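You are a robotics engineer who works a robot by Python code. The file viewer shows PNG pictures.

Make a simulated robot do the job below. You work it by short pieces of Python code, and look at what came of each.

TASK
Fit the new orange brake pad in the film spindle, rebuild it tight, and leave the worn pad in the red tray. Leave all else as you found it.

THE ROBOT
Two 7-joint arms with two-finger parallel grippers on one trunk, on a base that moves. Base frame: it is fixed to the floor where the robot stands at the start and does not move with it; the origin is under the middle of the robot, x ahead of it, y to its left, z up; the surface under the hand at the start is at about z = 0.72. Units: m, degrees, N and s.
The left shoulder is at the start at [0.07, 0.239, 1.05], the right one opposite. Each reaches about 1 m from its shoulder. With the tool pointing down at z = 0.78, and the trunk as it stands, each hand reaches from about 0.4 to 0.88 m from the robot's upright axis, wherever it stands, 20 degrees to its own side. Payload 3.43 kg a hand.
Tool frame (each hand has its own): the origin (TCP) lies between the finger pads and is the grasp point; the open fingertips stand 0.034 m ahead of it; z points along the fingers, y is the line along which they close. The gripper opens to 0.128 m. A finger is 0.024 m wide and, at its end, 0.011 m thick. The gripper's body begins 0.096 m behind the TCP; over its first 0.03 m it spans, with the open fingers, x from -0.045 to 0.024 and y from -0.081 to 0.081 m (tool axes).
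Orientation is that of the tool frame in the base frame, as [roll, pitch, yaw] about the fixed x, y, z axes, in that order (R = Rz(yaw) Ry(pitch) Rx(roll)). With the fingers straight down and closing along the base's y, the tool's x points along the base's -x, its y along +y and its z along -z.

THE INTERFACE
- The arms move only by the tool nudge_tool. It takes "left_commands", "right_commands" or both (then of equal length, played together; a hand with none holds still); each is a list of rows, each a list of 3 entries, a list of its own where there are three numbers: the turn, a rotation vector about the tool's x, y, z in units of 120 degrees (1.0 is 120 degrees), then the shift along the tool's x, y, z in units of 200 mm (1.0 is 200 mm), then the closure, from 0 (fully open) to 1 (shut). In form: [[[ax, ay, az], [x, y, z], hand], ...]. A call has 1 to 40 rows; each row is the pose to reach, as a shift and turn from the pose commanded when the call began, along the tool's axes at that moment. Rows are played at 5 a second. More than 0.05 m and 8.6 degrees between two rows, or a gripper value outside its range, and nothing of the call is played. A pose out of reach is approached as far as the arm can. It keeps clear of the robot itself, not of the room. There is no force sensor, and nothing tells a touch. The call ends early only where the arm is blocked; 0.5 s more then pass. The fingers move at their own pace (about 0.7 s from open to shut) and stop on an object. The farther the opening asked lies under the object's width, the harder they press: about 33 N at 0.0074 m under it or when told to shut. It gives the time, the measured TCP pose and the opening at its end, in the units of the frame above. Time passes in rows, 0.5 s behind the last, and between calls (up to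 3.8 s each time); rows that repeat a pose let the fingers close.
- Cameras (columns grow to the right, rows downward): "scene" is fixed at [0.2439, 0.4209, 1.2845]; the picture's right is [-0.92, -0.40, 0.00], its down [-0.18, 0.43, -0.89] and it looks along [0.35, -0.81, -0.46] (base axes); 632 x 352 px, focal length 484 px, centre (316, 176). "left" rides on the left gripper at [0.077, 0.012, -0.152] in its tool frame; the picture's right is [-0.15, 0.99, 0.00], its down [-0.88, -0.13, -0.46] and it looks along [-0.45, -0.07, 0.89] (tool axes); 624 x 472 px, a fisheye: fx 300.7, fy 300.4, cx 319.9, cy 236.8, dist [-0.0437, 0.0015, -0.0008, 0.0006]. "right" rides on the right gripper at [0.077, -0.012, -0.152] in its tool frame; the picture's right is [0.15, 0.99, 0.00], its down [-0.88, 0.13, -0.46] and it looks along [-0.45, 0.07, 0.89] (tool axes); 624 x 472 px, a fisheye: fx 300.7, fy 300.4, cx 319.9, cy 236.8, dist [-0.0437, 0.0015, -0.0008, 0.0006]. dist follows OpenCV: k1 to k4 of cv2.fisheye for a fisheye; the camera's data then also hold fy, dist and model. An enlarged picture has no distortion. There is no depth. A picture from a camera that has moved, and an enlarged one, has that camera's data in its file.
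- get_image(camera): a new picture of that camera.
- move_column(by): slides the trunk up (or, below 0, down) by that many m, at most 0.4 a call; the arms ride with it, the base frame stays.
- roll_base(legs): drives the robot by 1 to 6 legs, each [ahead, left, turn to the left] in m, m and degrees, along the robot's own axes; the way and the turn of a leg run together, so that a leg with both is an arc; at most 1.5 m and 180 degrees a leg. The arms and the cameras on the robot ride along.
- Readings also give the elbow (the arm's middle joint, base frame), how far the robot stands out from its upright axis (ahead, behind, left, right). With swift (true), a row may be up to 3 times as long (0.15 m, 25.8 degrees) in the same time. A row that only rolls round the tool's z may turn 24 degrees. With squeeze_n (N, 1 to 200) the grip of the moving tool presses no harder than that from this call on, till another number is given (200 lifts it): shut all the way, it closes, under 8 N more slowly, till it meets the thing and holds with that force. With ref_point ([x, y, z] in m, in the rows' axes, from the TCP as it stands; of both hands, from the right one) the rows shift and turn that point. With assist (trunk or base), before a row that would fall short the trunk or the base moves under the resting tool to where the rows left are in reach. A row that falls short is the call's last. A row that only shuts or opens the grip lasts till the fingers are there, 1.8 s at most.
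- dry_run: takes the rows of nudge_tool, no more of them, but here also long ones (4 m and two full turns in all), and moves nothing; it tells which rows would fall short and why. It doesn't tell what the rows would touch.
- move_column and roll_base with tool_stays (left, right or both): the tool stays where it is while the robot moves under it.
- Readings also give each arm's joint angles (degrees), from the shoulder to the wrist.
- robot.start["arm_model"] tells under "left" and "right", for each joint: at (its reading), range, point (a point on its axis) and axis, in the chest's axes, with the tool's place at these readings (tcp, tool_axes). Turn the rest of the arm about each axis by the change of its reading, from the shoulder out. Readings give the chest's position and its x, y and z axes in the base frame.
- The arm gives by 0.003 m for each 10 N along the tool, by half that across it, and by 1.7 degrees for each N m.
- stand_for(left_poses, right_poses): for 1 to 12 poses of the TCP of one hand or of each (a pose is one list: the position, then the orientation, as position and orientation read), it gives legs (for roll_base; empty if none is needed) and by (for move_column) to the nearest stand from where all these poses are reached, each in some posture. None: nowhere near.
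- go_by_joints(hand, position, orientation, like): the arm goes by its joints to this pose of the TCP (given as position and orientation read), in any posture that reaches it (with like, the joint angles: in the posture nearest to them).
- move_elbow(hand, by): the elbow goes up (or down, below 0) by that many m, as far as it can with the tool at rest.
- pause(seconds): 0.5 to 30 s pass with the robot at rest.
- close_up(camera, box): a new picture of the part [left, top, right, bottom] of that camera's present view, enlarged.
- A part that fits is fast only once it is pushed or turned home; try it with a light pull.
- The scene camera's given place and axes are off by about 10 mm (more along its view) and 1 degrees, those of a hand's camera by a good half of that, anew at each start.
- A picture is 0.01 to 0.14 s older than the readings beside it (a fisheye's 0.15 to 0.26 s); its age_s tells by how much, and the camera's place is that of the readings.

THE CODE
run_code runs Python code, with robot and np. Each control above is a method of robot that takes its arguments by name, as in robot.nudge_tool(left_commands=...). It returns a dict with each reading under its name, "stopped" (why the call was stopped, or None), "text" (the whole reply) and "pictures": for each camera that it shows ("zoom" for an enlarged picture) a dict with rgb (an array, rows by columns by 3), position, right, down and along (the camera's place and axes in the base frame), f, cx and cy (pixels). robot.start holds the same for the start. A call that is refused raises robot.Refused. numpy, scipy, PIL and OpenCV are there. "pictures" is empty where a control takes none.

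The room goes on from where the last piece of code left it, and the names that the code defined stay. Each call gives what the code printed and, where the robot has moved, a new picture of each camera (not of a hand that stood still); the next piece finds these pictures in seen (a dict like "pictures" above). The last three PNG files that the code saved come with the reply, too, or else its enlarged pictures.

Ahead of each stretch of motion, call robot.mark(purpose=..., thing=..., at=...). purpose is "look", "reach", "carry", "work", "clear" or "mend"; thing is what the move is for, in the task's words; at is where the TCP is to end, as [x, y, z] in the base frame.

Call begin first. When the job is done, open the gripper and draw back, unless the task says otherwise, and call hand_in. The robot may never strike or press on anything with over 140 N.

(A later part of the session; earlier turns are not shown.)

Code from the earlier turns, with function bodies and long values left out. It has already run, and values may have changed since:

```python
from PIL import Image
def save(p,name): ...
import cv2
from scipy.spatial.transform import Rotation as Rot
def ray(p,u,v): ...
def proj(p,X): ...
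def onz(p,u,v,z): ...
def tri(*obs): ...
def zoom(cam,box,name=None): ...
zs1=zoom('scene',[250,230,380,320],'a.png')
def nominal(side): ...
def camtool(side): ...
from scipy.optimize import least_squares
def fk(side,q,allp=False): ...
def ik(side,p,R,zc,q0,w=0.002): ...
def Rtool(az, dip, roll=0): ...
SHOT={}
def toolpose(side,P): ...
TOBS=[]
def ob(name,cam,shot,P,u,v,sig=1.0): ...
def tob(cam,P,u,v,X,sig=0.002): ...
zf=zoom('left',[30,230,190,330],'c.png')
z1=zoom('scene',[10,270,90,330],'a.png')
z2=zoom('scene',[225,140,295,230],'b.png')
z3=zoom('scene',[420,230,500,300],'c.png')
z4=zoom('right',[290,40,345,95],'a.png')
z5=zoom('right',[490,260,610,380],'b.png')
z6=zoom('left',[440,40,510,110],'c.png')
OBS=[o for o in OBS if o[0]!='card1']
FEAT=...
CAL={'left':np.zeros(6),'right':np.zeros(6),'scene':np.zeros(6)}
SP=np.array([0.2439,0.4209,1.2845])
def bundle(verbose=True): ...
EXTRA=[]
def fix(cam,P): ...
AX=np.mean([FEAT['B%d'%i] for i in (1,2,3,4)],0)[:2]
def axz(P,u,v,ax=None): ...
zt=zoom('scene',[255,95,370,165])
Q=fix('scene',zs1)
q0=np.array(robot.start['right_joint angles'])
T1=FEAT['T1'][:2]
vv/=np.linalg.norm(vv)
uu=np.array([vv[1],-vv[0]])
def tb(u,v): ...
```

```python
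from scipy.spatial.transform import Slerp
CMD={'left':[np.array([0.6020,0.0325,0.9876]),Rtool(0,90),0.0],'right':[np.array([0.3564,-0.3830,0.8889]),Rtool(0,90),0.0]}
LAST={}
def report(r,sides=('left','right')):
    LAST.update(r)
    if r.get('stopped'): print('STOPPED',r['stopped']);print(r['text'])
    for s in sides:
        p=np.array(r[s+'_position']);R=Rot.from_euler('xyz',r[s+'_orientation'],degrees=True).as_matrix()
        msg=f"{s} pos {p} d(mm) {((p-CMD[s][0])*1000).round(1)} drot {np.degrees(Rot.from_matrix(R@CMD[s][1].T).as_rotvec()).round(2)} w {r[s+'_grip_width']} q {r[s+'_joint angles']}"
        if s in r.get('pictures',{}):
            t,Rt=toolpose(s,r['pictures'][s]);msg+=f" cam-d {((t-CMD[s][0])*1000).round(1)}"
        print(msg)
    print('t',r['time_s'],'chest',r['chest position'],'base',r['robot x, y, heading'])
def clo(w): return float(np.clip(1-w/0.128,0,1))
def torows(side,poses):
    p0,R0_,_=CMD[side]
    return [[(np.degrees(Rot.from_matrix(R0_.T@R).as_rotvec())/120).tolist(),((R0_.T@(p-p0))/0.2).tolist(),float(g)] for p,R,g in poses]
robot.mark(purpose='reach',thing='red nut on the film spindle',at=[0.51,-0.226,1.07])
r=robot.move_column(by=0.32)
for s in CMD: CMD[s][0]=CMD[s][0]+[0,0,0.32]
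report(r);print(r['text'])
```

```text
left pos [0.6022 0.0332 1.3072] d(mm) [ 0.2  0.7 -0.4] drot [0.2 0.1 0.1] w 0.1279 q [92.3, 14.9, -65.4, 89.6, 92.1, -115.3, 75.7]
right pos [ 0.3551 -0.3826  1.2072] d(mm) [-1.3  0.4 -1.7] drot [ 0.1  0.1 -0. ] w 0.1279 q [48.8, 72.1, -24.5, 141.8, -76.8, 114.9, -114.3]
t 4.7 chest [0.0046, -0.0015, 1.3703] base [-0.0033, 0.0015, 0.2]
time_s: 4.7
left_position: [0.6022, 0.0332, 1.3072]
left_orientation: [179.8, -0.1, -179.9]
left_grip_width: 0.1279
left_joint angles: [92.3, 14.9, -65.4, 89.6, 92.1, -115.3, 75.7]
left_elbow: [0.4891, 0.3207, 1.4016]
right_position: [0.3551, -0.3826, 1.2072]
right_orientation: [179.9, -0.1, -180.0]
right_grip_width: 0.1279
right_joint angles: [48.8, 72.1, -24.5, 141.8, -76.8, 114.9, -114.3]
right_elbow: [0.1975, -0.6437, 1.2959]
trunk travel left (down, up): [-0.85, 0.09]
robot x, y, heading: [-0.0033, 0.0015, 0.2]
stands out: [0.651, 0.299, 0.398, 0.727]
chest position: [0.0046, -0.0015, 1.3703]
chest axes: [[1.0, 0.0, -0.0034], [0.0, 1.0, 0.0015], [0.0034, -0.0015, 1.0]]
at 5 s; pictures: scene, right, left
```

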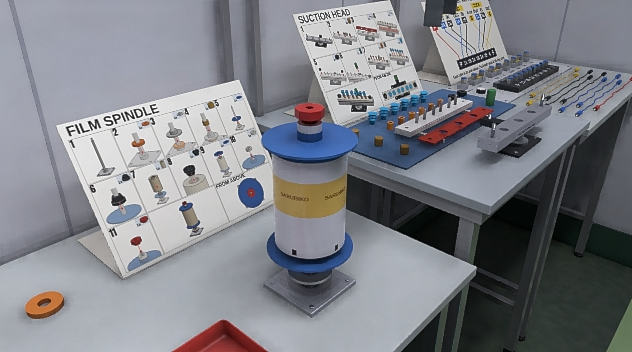

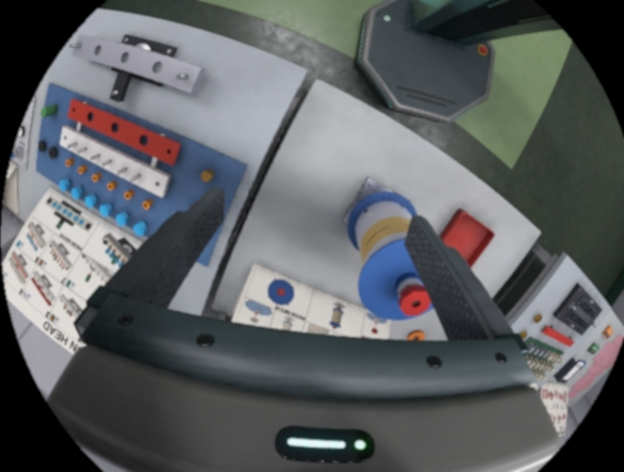

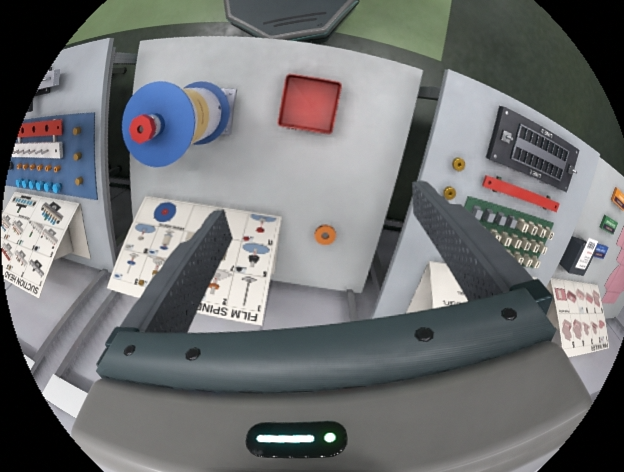

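```python
zoom('scene',[60,105,165,185],'a.png');zoom('scene',[140,95,245,160],'b.png');zoom('scene',[135,155,240,240],'c.png');
```

```text
at 5 s; pictures: a.png, b.png, c.png
```

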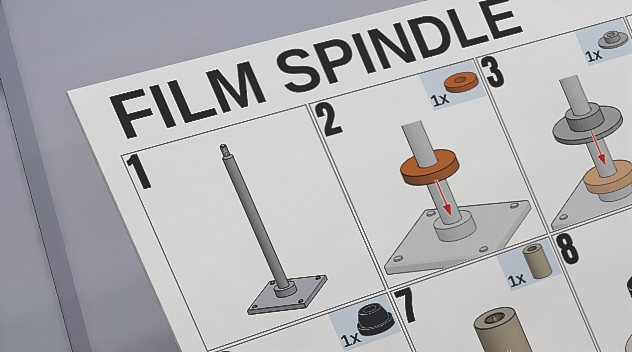

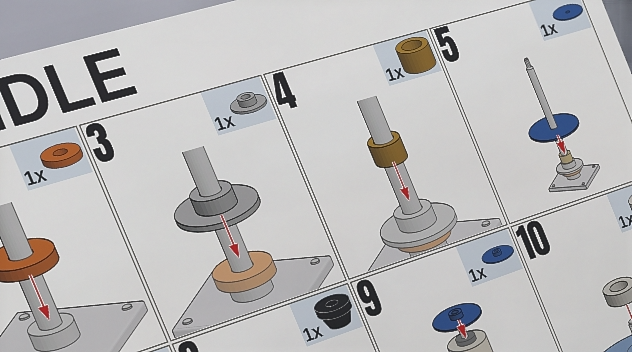

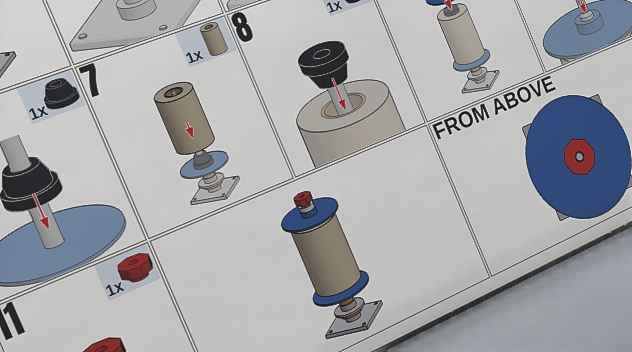

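```python
y1=zoom('left',[120,75,245,170],'a.png');y2=zoom('right',[380,265,450,345],'b.png');y3=zoom('left',[140,185,345,260],'c.png');
```

```text
at 5 s; pictures: a.png, b.png, c.png
```

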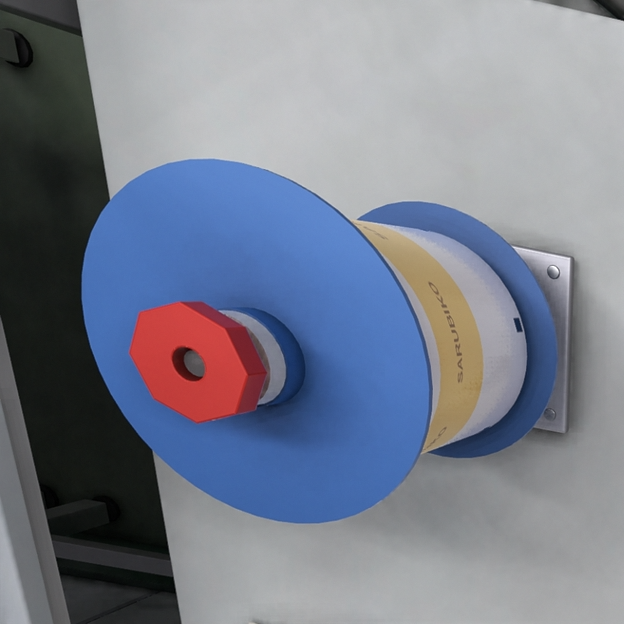

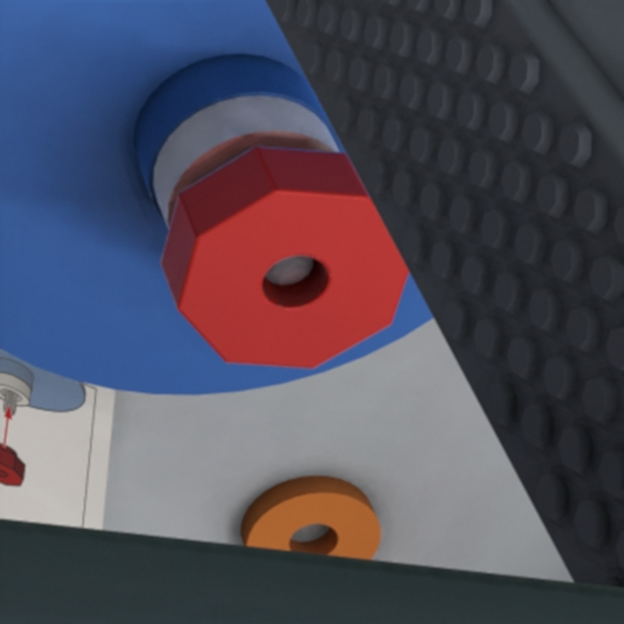

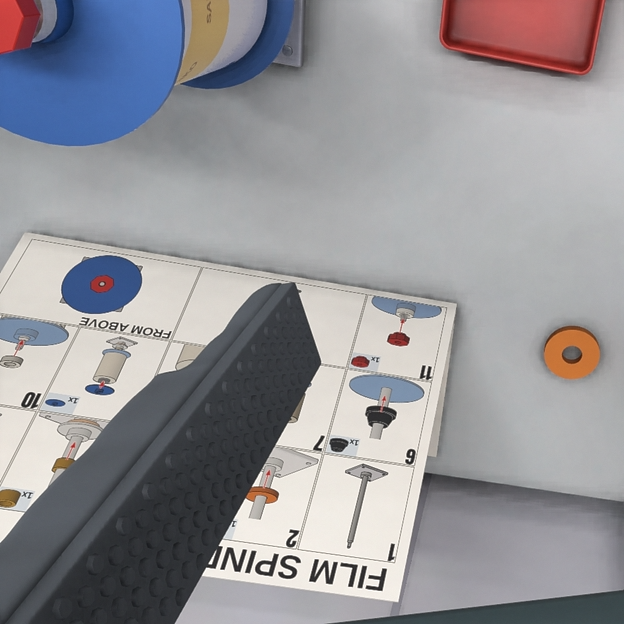

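```python
ob('N','left',1,y1,189,363);ob('N','right',1,y2,296,281);ob('N','scene',0,zt,301,64)
ob('B1','left',1,y1,553,272);ob('B2','left',1,y1,550,414);ob('pad','left',1,y3,571.5,354);ob('pad','right',1,y2,313,541);ob('card0','left',1,y3,102,284)
y4=zoom('right',[330,160,410,240],'a.png');y5=zoom('right',[240,255,330,325],'b.png');y6=zoom('left',[270,55,430,145],'c.png')
FEAT['N']=[.51,-.226,1.055]
EXTRA=[lambda F:(F['N'][:2]-np.mean([F['B%d'%i] for i in (1,2,3,4)],0)[:2])/0.0007]
bundle()
N=FEAT['N']
for P,cs in ((fix('left',y1),[(140,311),(184,301),(226,329),(249,374),(237,413),(196,422),(153,394),(129,351)]),(fix('right',y2),[(196,235),(277,191),(410,270),(393,323),(311,369),(226,363),(179,307)])):
    X=np.array([onz(P,*c,N[2])-N for c in cs]);print(np.hypot(X[:,0],X[:,1]),np.degrees(np.arctan2(X[:,1],X[:,0]))%45)
```

```text
cost 9.352927827024123
left [-1.2659 -0.3981  2.304 ] [-0.0248 -0.5335  0.1794] sd [0.7342 0.9145 0.6781]
right [0.6045 2.5704 1.9397] [0.1902 0.3048 0.0478] sd [0.7028 0.865  0.6916]
scene [-13.3342  -9.7282   8.4057] [-0.8601 -0.0591 -0.3274] sd [3.2053 4.5315 4.4948]
B1 [ 0.4808 -0.1654  0.7289] sd [1.2914 1.1376 1.9543]
B2 [ 0.5711 -0.1964  0.7288] sd [1.4376 1.2022 1.9602]
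B3 [ 0.4497 -0.2558  0.7289] sd [1.1737 1.0568 1.957 ]
B4 [ 0.54   -0.2869  0.7288] sd [1.3796 1.1038 1.9546]
N [ 0.5104 -0.226   1.0565] sd [1.1118 0.9667 1.2082]
T1 [ 0.2381 -0.405   0.7173] sd [1.384  1.3688 2.5756]
T2 [0.4849 0.3097 0.7173] sd [2.1706 3.4614 2.7518]
card0 [ 0.7432 -0.4232  0.7597] sd [2.8444 4.5207 4.5169]
card2 [ 0.7517 -0.3406  0.7275] sd [5.3592 7.9392 7.2316]
pad [0.9011 0.0051 0.7284] sd [3.166  1.8725 2.6526]
[('card2', 'left', 0, 1.0), ('T1', 'scene', 0, 1.5), ('T2', 'right', 0, 1.7), ('tip', 'left', 0, 0.7)]
plate centre [ 0.5104 -0.2261  0.7289]
[0.0231 0.0235 0.023  0.0233 0.0228 0.0224 0.0216 0.0229] [24.7296 22.1282 25.5549 27.6309 27.5632 24.422  22.2736 23.9206]
[0.0227 0.0214 0.0222 0.0242 0.0244 0.024  0.0226] [26.923  25.5358 12.3729 24.6411 24.9049 28.3131 27.8525]
at 5 s; pictures: a.png, b.png, c.png
```

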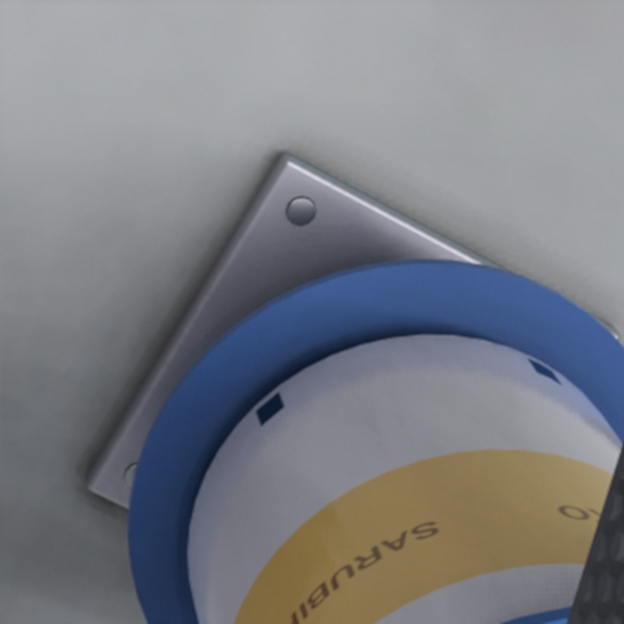

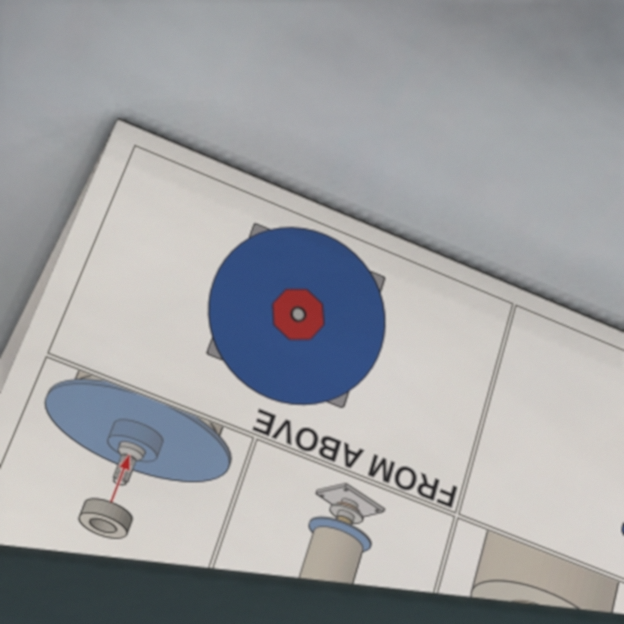

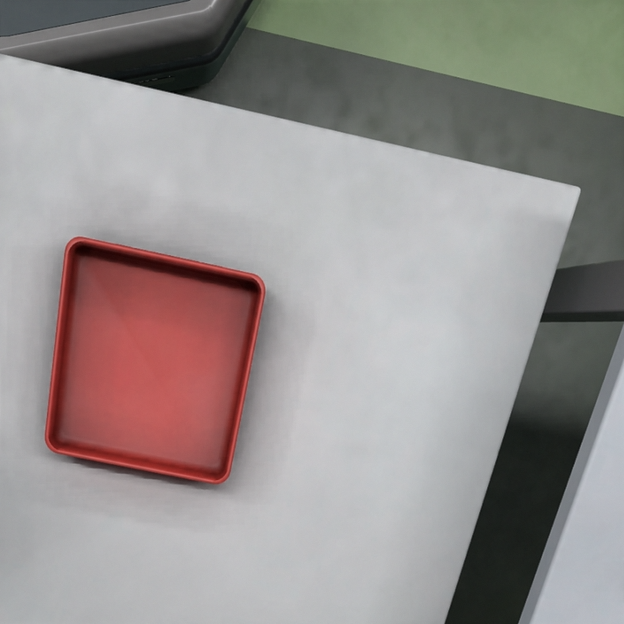

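```python
ob('B3','right',1,y4,300.5,210.5);ob('card0','right',1,y5,298,314);ob('card2','right',1,y5,514,304);ob('T2','left',1,y6,582,187,3);ob('card2','left',1,y3,201,268)
bundle(False);AX=FEAT['N'][:2].copy();print(FEAT['N'],FEAT['T1'])
ST={s:np.r_[CMD[s][0],0,90,0,0.0] for s in CMD}   # x,y,z,az,dip,roll,closure
def W(side_or_prev,**k):
    s=(ST[side_or_prev] if isinstance(side_or_prev,str) else side_or_prev['s']).copy()
    if 'xy' in k:s[:2]=k['xy']
    if 'p' in k:s[:3]=k['p']
    if 'z' in k:s[2]=k['z']
    if 'd' in k:s[:3]+=k['d']
    for i,n in ((3,'az'),(4,'dip'),(5,'roll')):
        if n in k:s[i]=k[n]
    if 'w' in k:s[6]=clo(k['w'])
    return dict(s=s,v=k.get('v',0.2),om=k.get('om',40),r=k.get('r',0.0),hold=k.get('hold',0))
def plan(side,steps,acc=0.45,start=None):
    # steps: list of dicts for W; r rounds the corner at that waypoint, r=0 stops there
    wps=[dict(s=(ST[side] if start is None else start).copy(),r=0,hold=0)]
    for k in steps: wps.append(W(wps[-1],**k))
    out=[];i=0
    while i<len(wps)-1:
        j=i+1
        while j<len(wps)-1 and wps[j]['r']>0:j+=1
        seg=wps[i:j+1];pts=[seg[0]['s']];lim=[]
        def line(b,w):
            a=pts[-1]
            for t in np.linspace(0,1,61)[1:]:pts.append(a+(b-a)*t);lim.append((w['v'],w['om']))
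        for m in range(1,len(seg)):
            c=seg[m]['s']
            if m<len(seg)-1:
                a=seg[m-1]['s'];b=seg[m+1]['s'];la=np.linalg.norm((c-a)[:3]);lb=np.linalg.norm((c-b)[:3])
                fa=min(seg[m]['r']/max(la,1e-9),0.5 if m>1 else 0.9);fb=min(seg[m]['r']/max(lb,1e-9),0.5 if m<len(seg)-2 else 0.9)
                A=c+(a-c)*fa;B=c+(b-c)*fb;line(A,seg[m])
                for t in np.linspace(0,1,41)[1:]:
                    pts.append((1-t)**2*A+2*t*(1-t)*c+t*t*B);lim.append((seg[m]['v']*(1-t)+t*seg[m+1]['v'],min(seg[m]['om'],seg[m+1]['om'])))
            else: line(c,seg[m])
        P=np.array(pts);lim=np.array(lim);D=np.diff(P,axis=0);dp=np.linalg.norm(D[:,:3],axis=1)
        Rs=Rot.from_matrix(np.array([Rtool(*x[3:6]) for x in P]));da=np.degrees((Rs[:-1].inv()*Rs[1:]).magnitude())
        ds=np.maximum(dp,da*0.0015)
        if ds.sum()<1e-6: out.append(P[-1])
        else:
            k=ds>1e-9;P=np.r_[P[:1],P[1:][k]];ds=ds[k]
            vm=ds/np.maximum(dp[k]/lim[k,0],da[k]/lim[k,1]);v=np.r_[0,np.minimum(vm[:-1],vm[1:]),0]
            for n in range(1,len(v)):v[n]=min(v[n],np.sqrt(v[n-1]**2+2*acc*ds[n-1]))
            for n in range(len(v)-2,-1,-1):v[n]=min(v[n],np.sqrt(v[n+1]**2+2*acc*ds[n]))
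            T=np.r_[0,np.cumsum(2*ds/np.maximum(v[:-1]+v[1:],1e-6))];n=max(1,int(np.ceil(T[-1]/0.2)))
            for t in np.linspace(0,T[-1],n+1)[1:]:out.append(np.array([np.interp(t,T,P[:,c]) for c in range(7)]))
        out+= [seg[-1]['s']]*seg[-1]['hold'];i=j
    return out
def mkrows(side,states):
    p0=ST[side][:3];R0_=Rtool(*ST[side][3:6]);rows=[];prev=np.zeros(3)
    for s in states:
        rv=Rot.from_matrix(R0_.T@Rtool(*s[3:6])).as_rotvec();a=np.linalg.norm(rv)
        if a>1e-6: rv=min([rv*(1+2*np.pi*k/a) for k in(-1,0,1)],key=lambda c:np.linalg.norm(c-prev))
        prev=rv;rows.append([(np.degrees(rv)/120).round(7).tolist(),((R0_.T@(s[:3]-p0))/0.2).round(7).tolist(),float(np.clip(s[6],0,1))])
    return rows
def play(quiet=False,**k):
    st={s:list(k.pop(s)) for s in('left','right') if s in k};n=max(len(v) for v in st.values())
    for s in st: st[s]+=[st[s][-1]]*(n-len(st[s]))
    for a in range(0,n,40):
        r=robot.nudge_tool(**{s+'_commands':mkrows(s,st[s][a:a+40]) for s in st},**k)
        if r['stopped']:
            report(r,tuple(st));raise RuntimeError('stopped')
        for s in st:
            ST[s]=st[s][a:a+40][-1].copy();CMD[s]=[ST[s][:3].copy(),Rtool(*ST[s][3:6]),ST[s][6]]
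    if not quiet: print(n,'rows');report(r,tuple(st))
    else: LAST.update(r)
    return r
def dry(side,states):
    idx=np.unique(np.linspace(0,len(states)-1,min(40,len(states))).round().astype(int))
    rows=mkrows(side,states);print(robot.dry_run(**{side+'_commands':[rows[i] for i in idx]})['text'])
pl=plan('right',[dict(xy=AX,z=1.125,az=-267,w=0.07,om=105)]);print(len(pl));dry('right',pl)
try: r=play(right=pl)
except robot.Refused as e: print('refused',e)
```

```text
[ 0.5106 -0.2261  1.0563] [ 0.2381 -0.4053  0.7168]
15
every row is in reach
refused row 2 steps farther than a row can; nothing moved
at 5 s; pictures: scene
```

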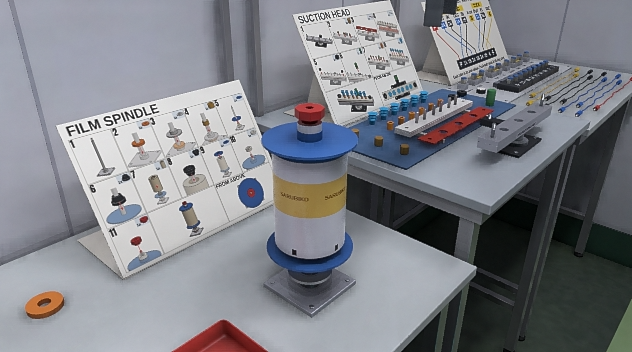

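```python
pl=plan('right',[dict(xy=AX,z=1.125,az=-267,w=0.07,om=42)]);print(len(pl))
r=play(right=pl)
x1=zoom('right',[250,180,390,320],'a.png');x2=zoom('scene',[255,55,370,165],'b.png')
```

```text
33
33 rows
right pos [ 0.5099 -0.2248  1.1245] d(mm) [-0.7  1.3 -0.5] drot [ 0.2   0.01 -0.2 ] w 0.07 q [75.4, 47.0, -72.0, 122.3, -94.8, 101.1, 160.4]
t 12.9 chest [0.0066, -0.0022, 1.3704] base [-0.0033, 0.0015, 0.2]
at 13 s; pictures: scene, right, a.png, b.png
```

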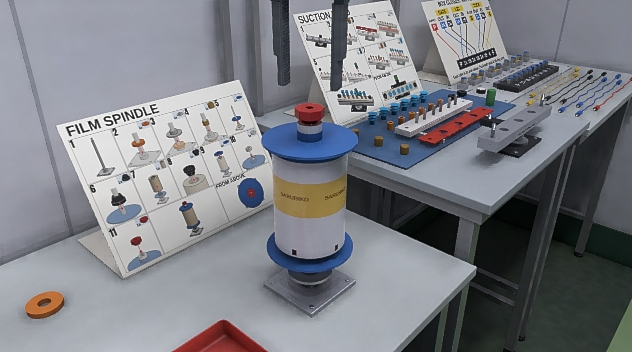

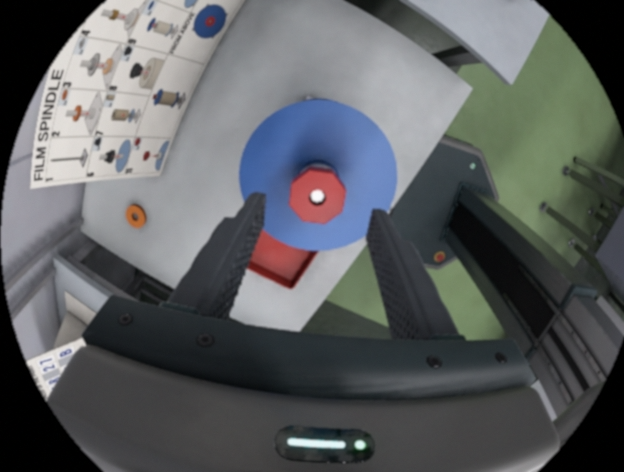

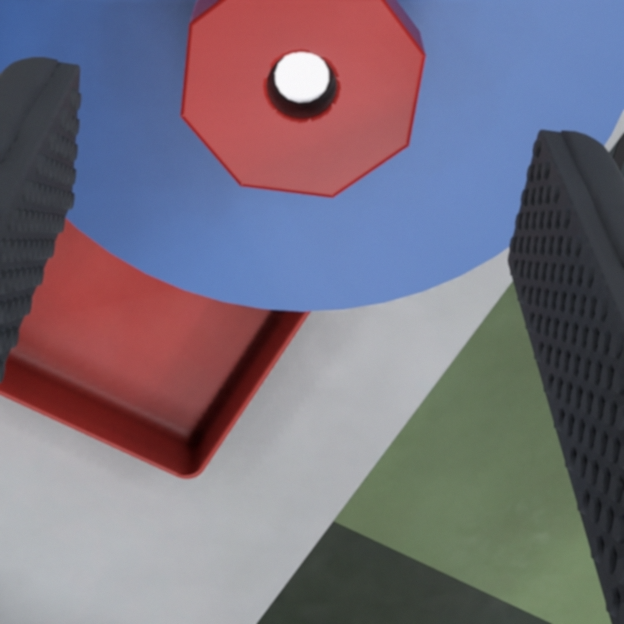

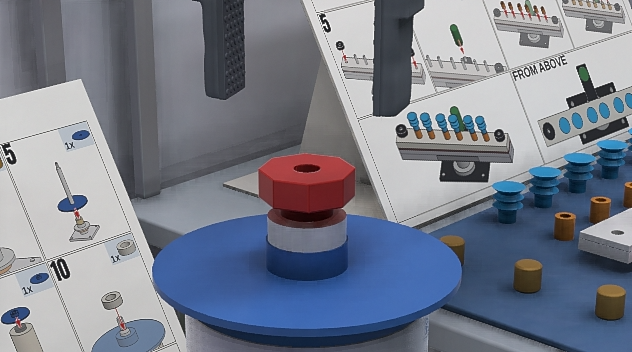

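```python
def intool(side,P):
    t,Rt=toolpose(side,P);Q=fix(side,P)
    Q['position']=Rt.T@(Q['position']-t)
    for k in('right','down','along'):Q[k]=Rt.T@Q[k]
    return Q
def camd(side,P):
    t,Rt=toolpose(side,P);print('cam-derived tcp - cmd',((t-ST[side][:3])*1000).round(1),np.degrees(Rot.from_matrix(Rt@Rtool(*ST[side][3:6]).T).as_rotvec()).round(2))
camd('right',x1)
Q=intool('right',x1)
print('nut in tool',onz(Q,302,87,1.125-1.0563))
print(proj(Q,[[sx*0.012,sy*0.035,0.034] for sy in(-1,1) for sx in (1,-1)]))
Rt=Rtool(*ST['right'][3:6])
print(proj(fix('scene',x2),np.array([[sx*0.012,sy*0.035,0.034] for sy in(-1,1) for sx in (1,-1)])@Rt.T+ST['right'][:3]))
print(proj(fix('scene',x2),FEAT['N']))
x3=zoom('scene',[265,60,360,115],'a.png');x4=zoom('right',[110,130,200,240],'b.png');x5=zoom('right',[175,0,260,60],'c.png')
print(proj(fix('scene',x3),np.array([[sx*0.012,sy*0.035,0.034] for sy in(-1,1) for sx in (1,-1)])@Rt.T+ST['right'][:3]))
print(proj(fix('right',x4),FEAT['pad']),proj(fix('right',x5),FEAT['card0']))
```

```text
cam-derived tcp - cmd [-0.6 -0.2 -0.3] [ 0.25  0.13 -0.1 ]
nut in tool [ 0.001  -0.0005  0.0687]
[[ 83.5315  63.6574]
 [ 73.7045 206.5544]
 [537.5082 127.5557]
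 [504.3672 264.1737]]
[[246.4114  82.3284]
 [226.3314  95.539 ]
 [386.6501  97.1098]
 [370.0343 111.1564]]
[[306.5374 168.3749]]
[[176.8227 132.6567]
 [136.6628 159.078 ]
 [457.3003 162.2196]
 [424.0686 190.3128]]
[[249.876  501.9759]] [[306.9304 295.331 ]]
at 13 s; pictures: a.png, b.png, c.png
```

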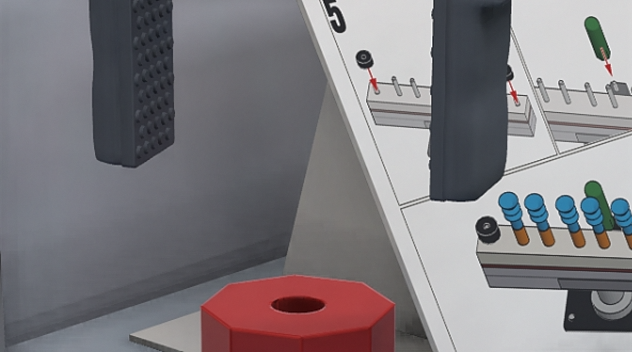

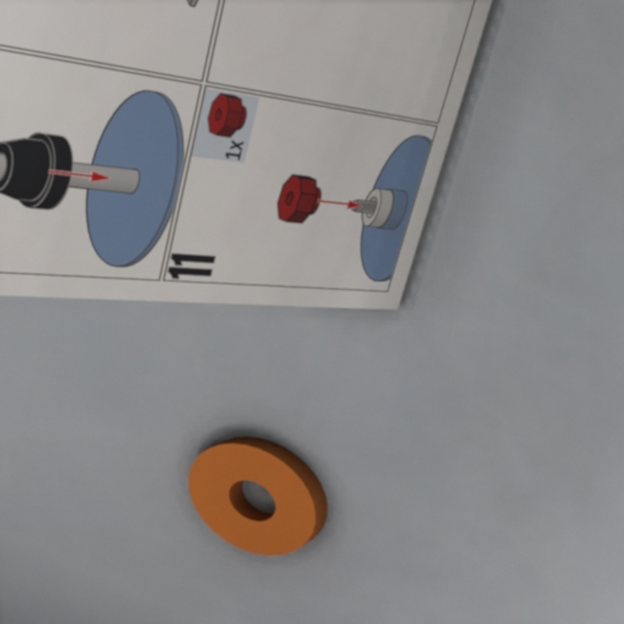

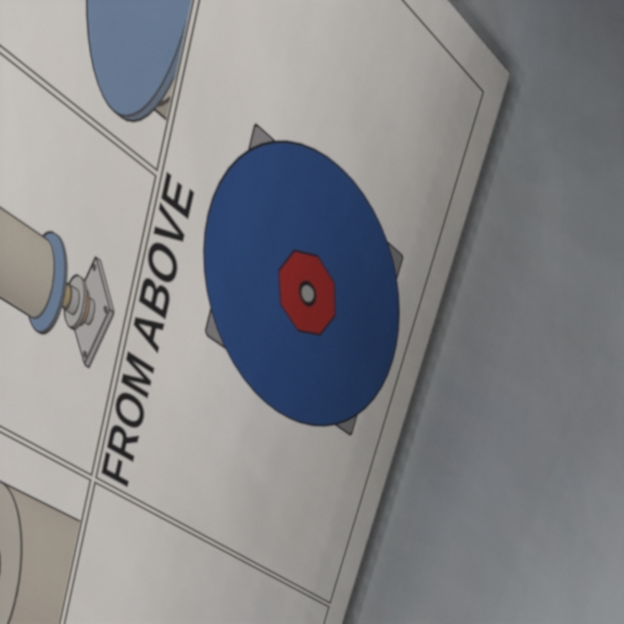

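```python
SOBS=[]  # scene camera sees a tool point: (side,shot,X_tool,dir)
TOBS[:]=[(c,d,X+[0,np.sign(X[1])*0.0006,0],s) for c,d,X,s in TOBS]
tob('right',x1,79,66,[0.012,-0.0356,0.034]);tob('right',x1,540,130,[0.012,0.0356,0.034]);tob('right',x1,509,263,[-0.012,0.0356,0.034])
ob('N','right',2,x1,302,87);ob('pad','right',2,x4,252,500);ob('card0','right',2,x5,307,293);ob('card2','right',2,x5,329,604)
for uv,X in (((174,141),[0.012,-0.0356,0.034]),((135,167),[-0.012,-0.0356,0.034]),((429,199),[-0.012,0.0356,0.034])):
    SOBS.append(('right',2,np.array(X),ray(x3,*uv)[1]))
def bundle(verbose=True):
    names=sorted({o[0] for o in OBS});shots=sorted(SHOT)
    def unpack(x):
        c={k:x[6*i:6*i+6] for i,k in enumerate(['left','right','scene'])}
        F={n:x[18+3*i:21+3*i] for i,n in enumerate(names)};b=18+3*len(names)
        S={s:x[b+6*i:b+6*i+6] for i,s in enumerate(shots)}
        return c,F,S
    def f(x,parts=False):
        c,F,S=unpack(x);r=[];lab=[]
        Rc={k:Rot.from_rotvec(c[k][3:]).as_matrix() for k in c}
        Rs={s:Rot.from_rotvec(S[s][3:]).as_matrix()@SHOT[s][1] for s in shots}
        def add(v,dd,sig,l):
            n=np.linalg.norm(v);e=v/n-dd;r.append(e/sig)
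            if parts: lab.append((*l,round(float(np.linalg.norm(e)*n*1000),1)))
        for n,cam,sh,d,sig in OBS:
            if cam=='scene': o=SP+c[cam][:3];dd=Rc[cam]@d
            else:
                Rt=Rs[(cam,sh)];t=SHOT[(cam,sh)][0]+S[(cam,sh)][:3]
                o=t+Rt@(nominal(cam)+c[cam][:3]);dd=Rt@Rc[cam]@d
            add(F[n]-o,dd,sig,(n,cam,sh))
        for cam,d,X,sig in TOBS: add(X-(nominal(cam)+c[cam][:3]),Rc[cam]@d,sig,('tip',cam,0))
        for cam,sh,X,d in SOBS: add(SHOT[(cam,sh)][0]+S[(cam,sh)][:3]+Rs[(cam,sh)]@X-SP-c['scene'][:3],Rc['scene']@d,0.0008,('stip',cam,sh))
        if parts: return lab
        for k in c: r.append(c[k]/(np.r_[[0.012]*3,[0.015]*3] if k=='scene' else np.r_[[0.005]*3,[0.009]*3]))
        for s in shots: r.append(S[s]/np.r_[[0.0008]*3,[0.002]*3])
        B=[F['B%d'%i] for i in (1,2,3,4)]
        r.append(np.array([B[1][2]-B[0][2],B[2][2]-B[0][2],B[3][2]-B[0][2]])/0.0002)
        e1=B[1]-B[0];e2=B[2]-B[0]
        r.append((B[0]+e1+e2-B[3])/0.0003);r.append(np.array([e1[1]-e2[0],-e1[0]-e2[1]])/0.0003)
        r.append(np.array([F['T1'][2]-F['T2'][2],B[0][2]-F['T1'][2]-0.011,F['pad'][2]-F['T1'][2]-0.011])/np.array([0.001,0.003,0.002]))
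        for g in EXTRA: r.append(np.atleast_1d(g(F)))
        return np.concatenate(r)
    x0=np.r_[CAL['left'],CAL['right'],CAL['scene'],np.concatenate([FEAT.get(n,[.5,-.2,.8]) for n in names]),np.zeros(6*len(shots))]
    s=least_squares(f,x0,x_scale=0.001,loss='soft_l1',f_scale=2)
    c,F,S=unpack(s.x);CAL.update(c);FEAT.update(F)
    sd=np.sqrt(np.diag(np.linalg.inv(s.jac.T@s.jac)));cs,Fs,_=unpack(sd)
    if verbose:
        print('cost',s.cost)
        for k in c: print(k,c[k][:3]*1000,np.degrees(c[k][3:]),'sd',cs[k][:3]*1000)
        for n in names: print(n,F[n],'sd',Fs[n]*1000)
        print([l for l in f(s.x,True) if l[3]>0.6])
        print('plate centre',np.mean([F['B%d'%i] for i in (1,2,3,4)],0))
        for k in S: print(k,(S[k][:3]*1000).round(1),np.degrees(S[k][3:]).round(2))
bundle();AX=FEAT['N'][:2].copy()
Q=fix('scene',zt)
for nm,uv in dict(nuttop=(301,64),nutLb=(226,101),spL=(240,143),hubL=(237,174),hubLb=(238,212),flL=(59,222)).items(): print(nm,axz(Q,*uv))
# front edges of the circles give the heights more sharply
def front(P,u,v,r):
    o,d=ray(P,u,v);h=d[:2]/np.linalg.norm(d[:2]);return axz(P,u,v,AX-h*r)
for nm,uv,r_ in (('nut top',(305,101),.023),('nut bot',(305,133),.023),('sp top',(302,156),.019),('hub top',(302,196),.02),('fl top',(302,239),.02),('fl edge top',(300,316),.075),('fl edge bot',(300,328),.075),('roll top',(300,342),.06)): print(nm,front(Q,*uv,r_))
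Q=fix('scene',zs1)
for nm,uv,r_ in (('roll bot',(296,113),.06),('fl top',(296,157),.075),('fl bot',(296,165),.075),('disc top',(296,205),.04),('disc bot',(296,214),.04),('boss bot',(296,228),.018)): print(nm,front(Q,*uv,r_))
```

```text
cost 11.769692513190998
left [-0.469  -0.1458  0.8447] [ 0.0156 -0.5942  0.2015] sd [0.6463 0.7481 0.6344]
right [1.5677 3.0731 0.666 ] [0.3369 0.2067 0.1138] sd [0.4655 0.5254 0.5433]
scene [-14.638   -7.7795   8.2093] [-1.0207 -0.1347 -0.3285] sd [2.2579 3.2373 2.8718]
B1 [ 0.4805 -0.1659  0.7299] sd [0.8774 0.8126 1.435 ]
B2 [ 0.571  -0.1971  0.7299] sd [0.9559 0.8696 1.4433]
B3 [ 0.4493 -0.2564  0.7299] sd [0.7715 0.7486 1.4368]
B4 [ 0.5398 -0.2876  0.7299] sd [0.9274 0.8043 1.4375]
N [ 0.5102 -0.2267  1.0576] sd [0.6495 0.624  0.7333]
T1 [ 0.2376 -0.4056  0.7179] sd [1.1807 1.1672 2.0937]
T2 [0.4848 0.31   0.7179] sd [1.8595 2.6423 2.2927]
card0 [ 0.7428 -0.4227  0.7627] sd [1.6785 1.3348 2.3676]
card2 [ 0.7512 -0.3406  0.73  ] sd [1.6404 1.2274 2.3004]
pad [0.9026 0.0043 0.7285] sd [2.2258 1.3468 2.0296]
[('card2', 'left', 0, 1.2), ('T1', 'scene', 0, 1.4), ('T2', 'right', 0, 1.6), ('pad', 'left', 1, 0.7), ('T2', 'left', 1, 1.2), ('card2', 'left', 1, 1.0)]
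plate centre [ 0.5102 -0.2268  0.7299]
('left', 0) [ 0.5 -0.1  0. ] [-0.   -0.04  0.01]
('left', 1) [ 0.3 -0.2  0. ] [-0.02  0.01  0.02]
('right', 0) [-0.1  0.1  0.2] [ 0.01 -0.    0.02]
('right', 1) [-0.2 -0.4 -0.5] [-0.04  0.02  0.03]
('right', 2) [-0.3  0.7  0.2] [ 0.01 -0.01 -0.01]
nuttop (np.float64(1.0575), -0.0001)
nutLb (np.float64(1.0461), -0.0228)
spL (np.float64(1.0325), -0.0187)
hubL (np.float64(1.0225), -0.0198)
hubLb (np.float64(1.01), -0.0196)
flL (np.float64(1.0097), -0.0746)
nut top (np.float64(1.054), 0.0011)
nut bot (np.float64(1.044), 0.0011)
sp top (np.float64(1.0353), 0.0001)
hub top (np.float64(1.023), 0.0001)
fl top (np.float64(1.0091), 0.0001)
fl edge top (np.float64(1.0086), -0.0005)
fl edge bot (np.float64(1.0049), -0.0005)
roll top (np.float64(0.9935), -0.0005)
roll bot (np.float64(0.8224), 0.0002)
fl top (np.float64(0.8114), 0.0002)
fl bot (np.float64(0.8073), 0.0002)
disc top (np.float64(0.7583), 0.0002)
disc bot (np.float64(0.7533), 0.0002)
boss bot (np.float64(0.7273), 0.0002)
at 13 s; pictures: none, as the robot has not moved
```

```python
AXR=np.array([0.5111,-0.2269])
r=play(right=plan('right',[dict(xy=AXR,z=1.073,w=0.062,v=0.08),dict(w=0)]))
g0=zoom('right',[260,190,380,290],'a.png');camd('right',g0)
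robot.mark(purpose='work',thing='unscrew the red nut',at=[*AXR,1.073])
r=play(right=plan('right',[dict(az=-177,om=45)],acc=0.15))
g1=zoom('right',[260,190,380,290],'b.png');camd('right',g1)
g2=zoom('scene',[270,90,350,140],'c.png')
```

```text
6 rows
right pos [ 0.5107 -0.2243  1.0745] d(mm) [-0.4  2.6  1.5] drot [-0.1   0.09 -0.2 ] w 0.0445 q [71.6, 47.2, -75.6, 121.4, -100.4, 97.1, 159.2]
t 15.2 chest [0.0061, -0.0003, 1.3693] base [-0.0033, 0.0015, 0.2]
cam-derived tcp - cmd [1.1 1.  1.2] [-0.07  0.09 -0.23]
13 rows
right pos [ 0.5085 -0.2268  1.0746] d(mm) [-2.6  0.1  1.6] drot [-0.2   0.09 -0.3 ] w 0.0445 q [74.9, 47.8, -79.9, 121.6, -99.4, 94.5, 69.8]
t 18.3 chest [0.0062, -0.0015, 1.3689] base [-0.0033, 0.0015, 0.2]
cam-derived tcp - cmd [-0.1 -1.1  1. ] [-0.24  0.11 -0.22]
at 18 s; pictures: scene, right, a.png, b.png, c.png
```

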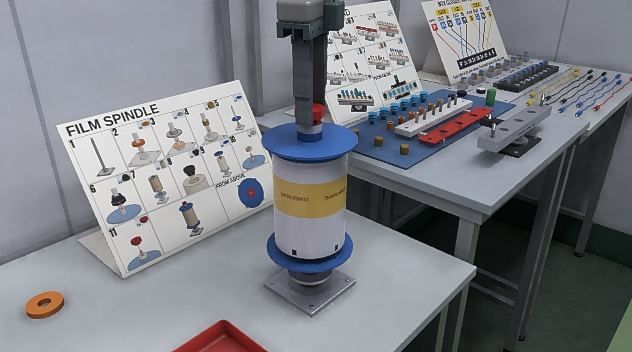

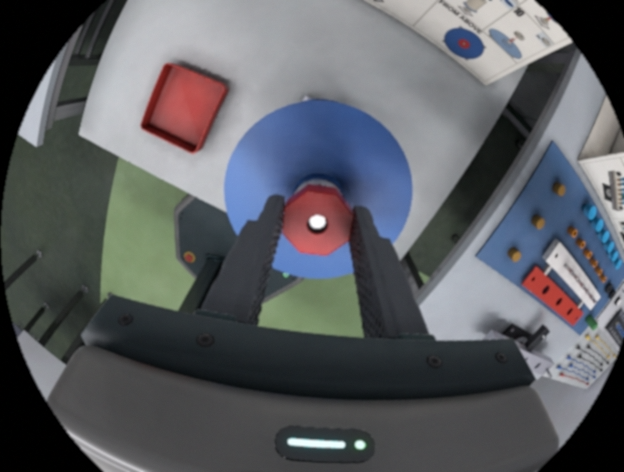

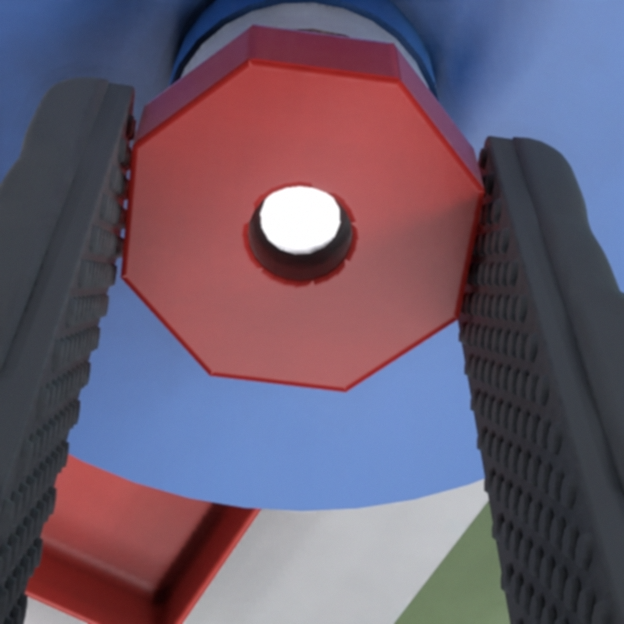

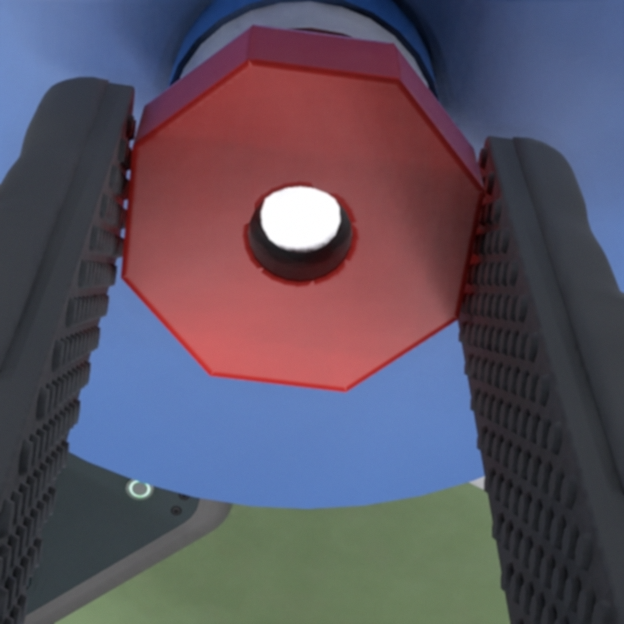

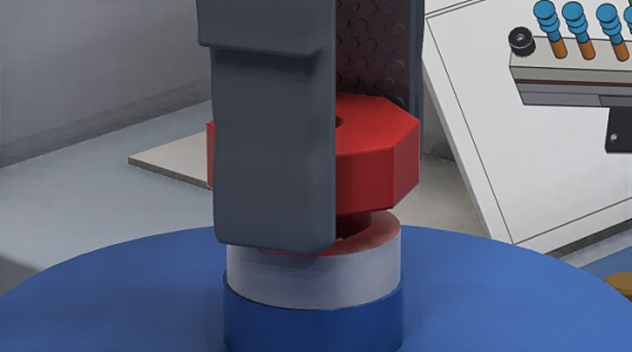

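```python
r=play(right=plan('right',[dict(az=48,om=90)],acc=0.3))
g3=zoom('right',[260,190,380,290],'b.png');camd('right',g3)
g4=zoom('scene',[270,90,350,140],'c.png')
```

```text
15 rows
right pos [ 0.5116 -0.2247  1.0767] d(mm) [0.5 2.2 3.7] drot [ 0.36 -0.19 -0.2 ] w 0.0445 q [82.7, 48.5, -89.5, 121.5, -97.1, 87.8, -154.7]
t 21.8 chest [0.0076, -0.0001, 1.3681] base [-0.0034, 0.0016, 0.2]
cam-derived tcp - cmd [1.3 1.7 1.6] [ 0.5  -0.16 -0.16]
at 22 s; pictures: scene, right, b.png, c.png
```

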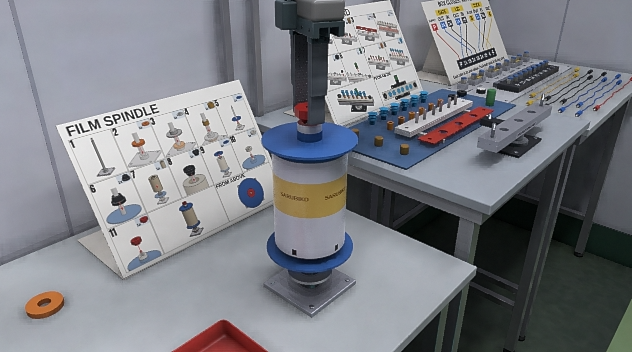

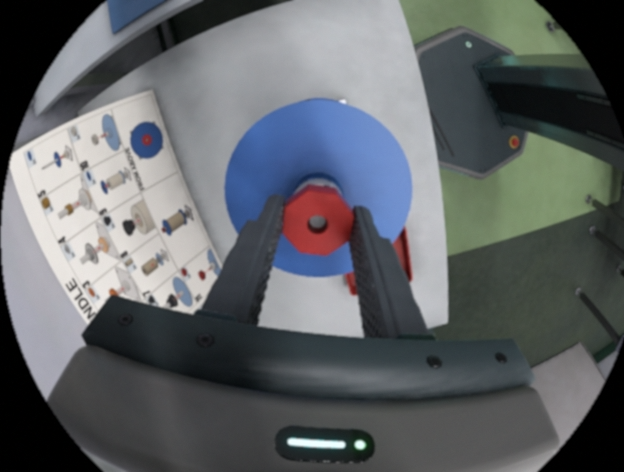

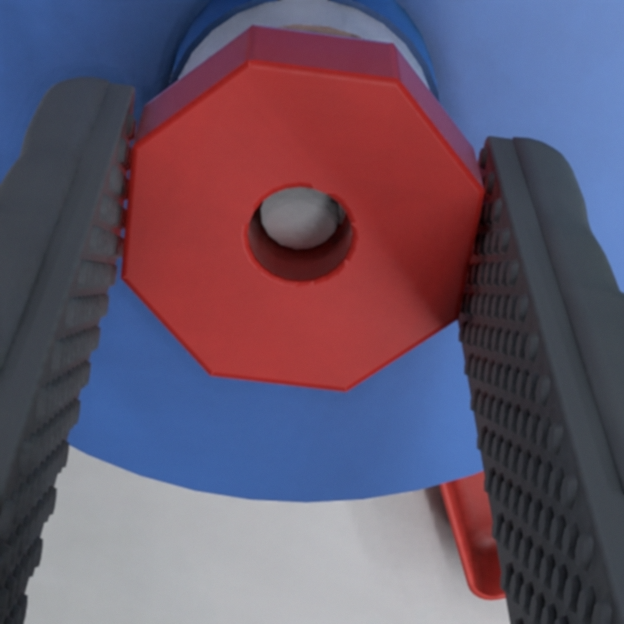

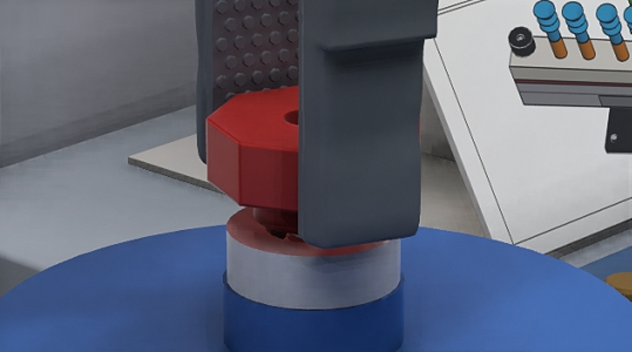

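```python
def up(P,box,s=3):
    a=P['rgb'][box[1]:box[3],box[0]:box[2]];return cv2.resize(a,None,fx=s,fy=s,interpolation=cv2.INTER_CUBIC)
def rewarp(P,T):
    s=T['f']/P['f'];M=np.array([[s,0,T['cx']-s*P['cx']],[0,s,T['cy']-s*P['cy']]])
    return dict(rgb=cv2.warpAffine(P['rgb'],M,T['rgb'].shape[1::-1],flags=cv2.INTER_CUBIC))
z0w=rewarp(zt,g4)
Image.fromarray(np.hstack([up(P,(195,80,300,280),3) for P in (z0w,g2,g4)])).save('a.png')
print(g4['f'],g4['f']/0.735/1000)
```

```text
3404.2 4.6315646258503405
at 22 s; pictures: a.png
```

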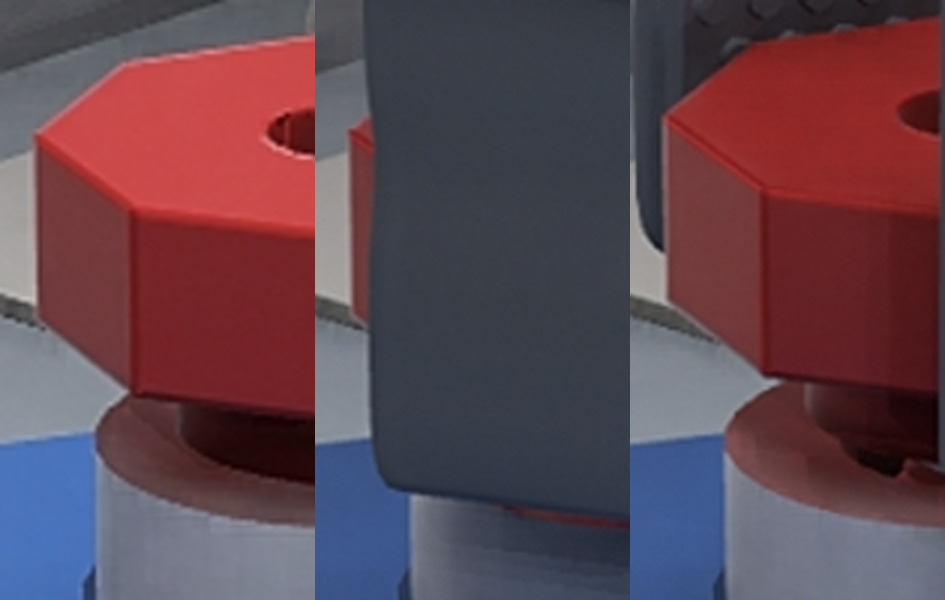

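```python
def rollto(s,az,step=22.5,ramp=(0.35,0.75)):
    d=az-s[3];n=int(np.ceil(abs(d)/step-2*sum(ramp)))
    w=np.r_[ramp,np.ones(max(n,0)),ramp[::-1]];c=np.cumsum(w)/w.sum();out=[]
    for t in c:
        x=s.copy();x[3]=s[3]+d*t;out.append(x)
    return out
def sset(s,**k): return W(dict(s=s),**k)['s']
def stroke_off(zg,pull=0.003,a0=-267,a1=48):
    s=sset(ST['right'],w=0.062);st=[s]
    s=sset(s,z=zg,az=s[3]-7);st+=[s];st+=rollto(s,a0)
    s=sset(st[-1],w=0);st+=[s]
    s=sset(s,z=zg+pull,az=a0+7);st+=[s];st+=rollto(s,a1)
    return play(right=st)
NUT=[g4]
r=stroke_off(1.0745)
NUT.append(zoom('scene',[270,90,350,140],'c.png'));g5=zoom('right',[260,190,380,290],'b.png');camd('right',g5)
Image.fromarray(np.hstack([up(P,(195,60,300,280),3) for P in (z0w,*NUT[-2:])])).save('a.png')
```

```text
36 rows
right pos [ 0.511  -0.2255  1.0782] d(mm) [-0.1  1.4  0.7] drot [ 0.08 -0.21  0.1 ] w 0.0442 q [82.0, 48.2, -88.8, 121.6, -97.5, 88.6, -154.7]
t 30.5 chest [0.006, -0.0019, 1.371] base [-0.0034, 0.0015, 0.2]
cam-derived tcp - cmd [1.1 0.8 0.2] [ 0.09 -0.26  0.02]
at 30 s; pictures: scene, c.png, b.png, a.png
```

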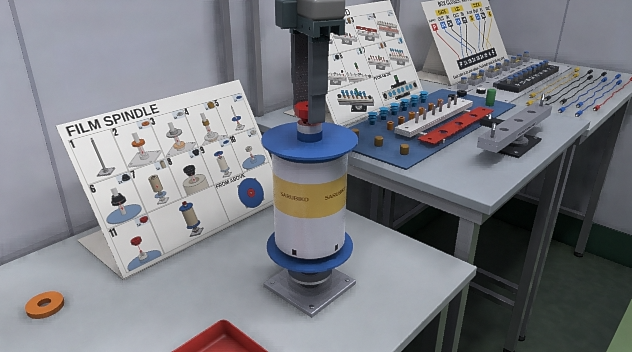

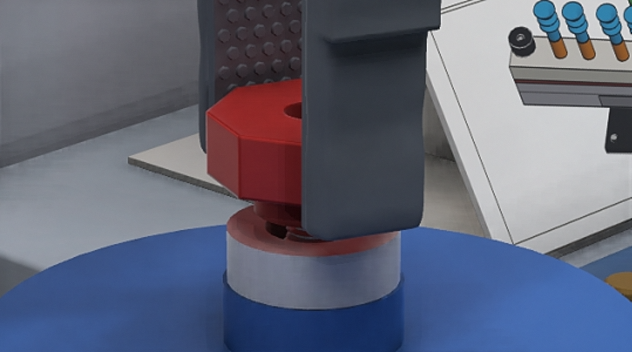

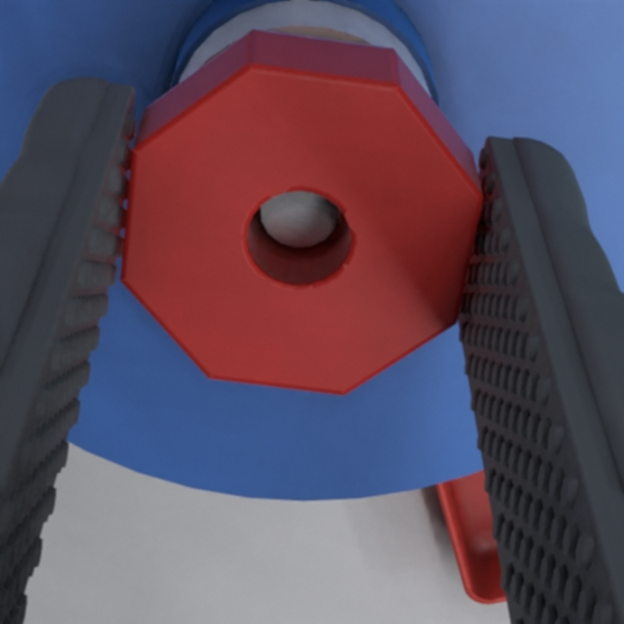

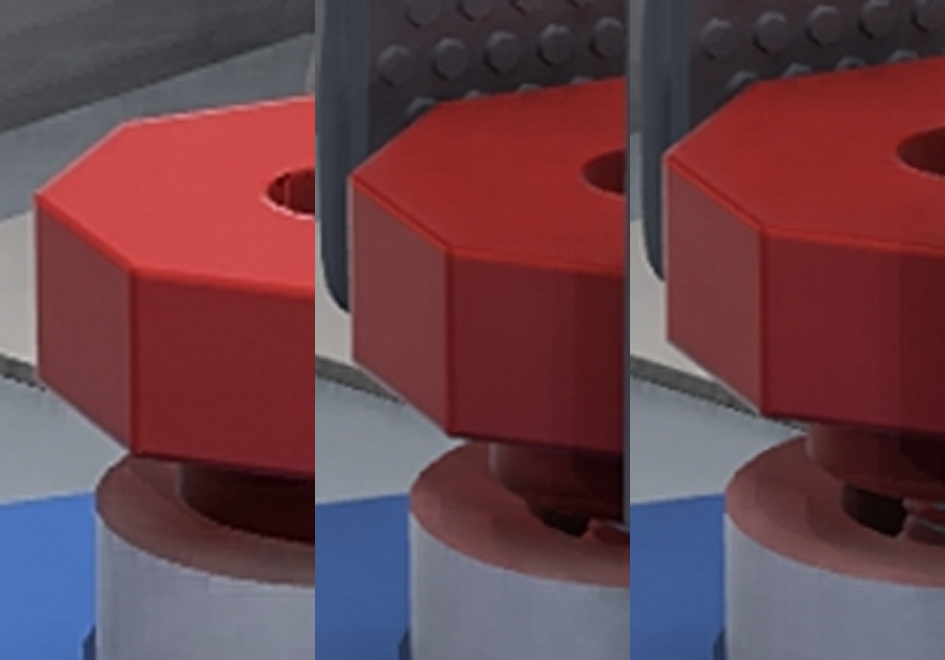

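```python
r=stroke_off(1.076,pull=0.0035)
NUT.append(zoom('scene',[270,90,350,140],'c.png'));g5=zoom('right',[260,190,380,290],'b.png');camd('right',g5)
Image.fromarray(np.hstack([up(P,(195,60,300,280),3) for P in NUT[-3:]])).save('a.png')
```

```text
36 rows
right pos [ 0.5129 -0.226   1.0775] d(mm) [ 1.8  0.9 -2. ] drot [ 0.01 -0.14 -0.4 ] w 0.0442 q [82.0, 48.3, -88.9, 121.7, -97.5, 88.6, -154.1]
t 39.2 chest [0.0071, -0.0019, 1.3712] base [-0.0033, 0.0015, 0.2]
cam-derived tcp - cmd [ 0.9  1.6 -1. ] [ 0.01 -0.1  -0.33]
at 39 s; pictures: scene, c.png, b.png, a.png
```

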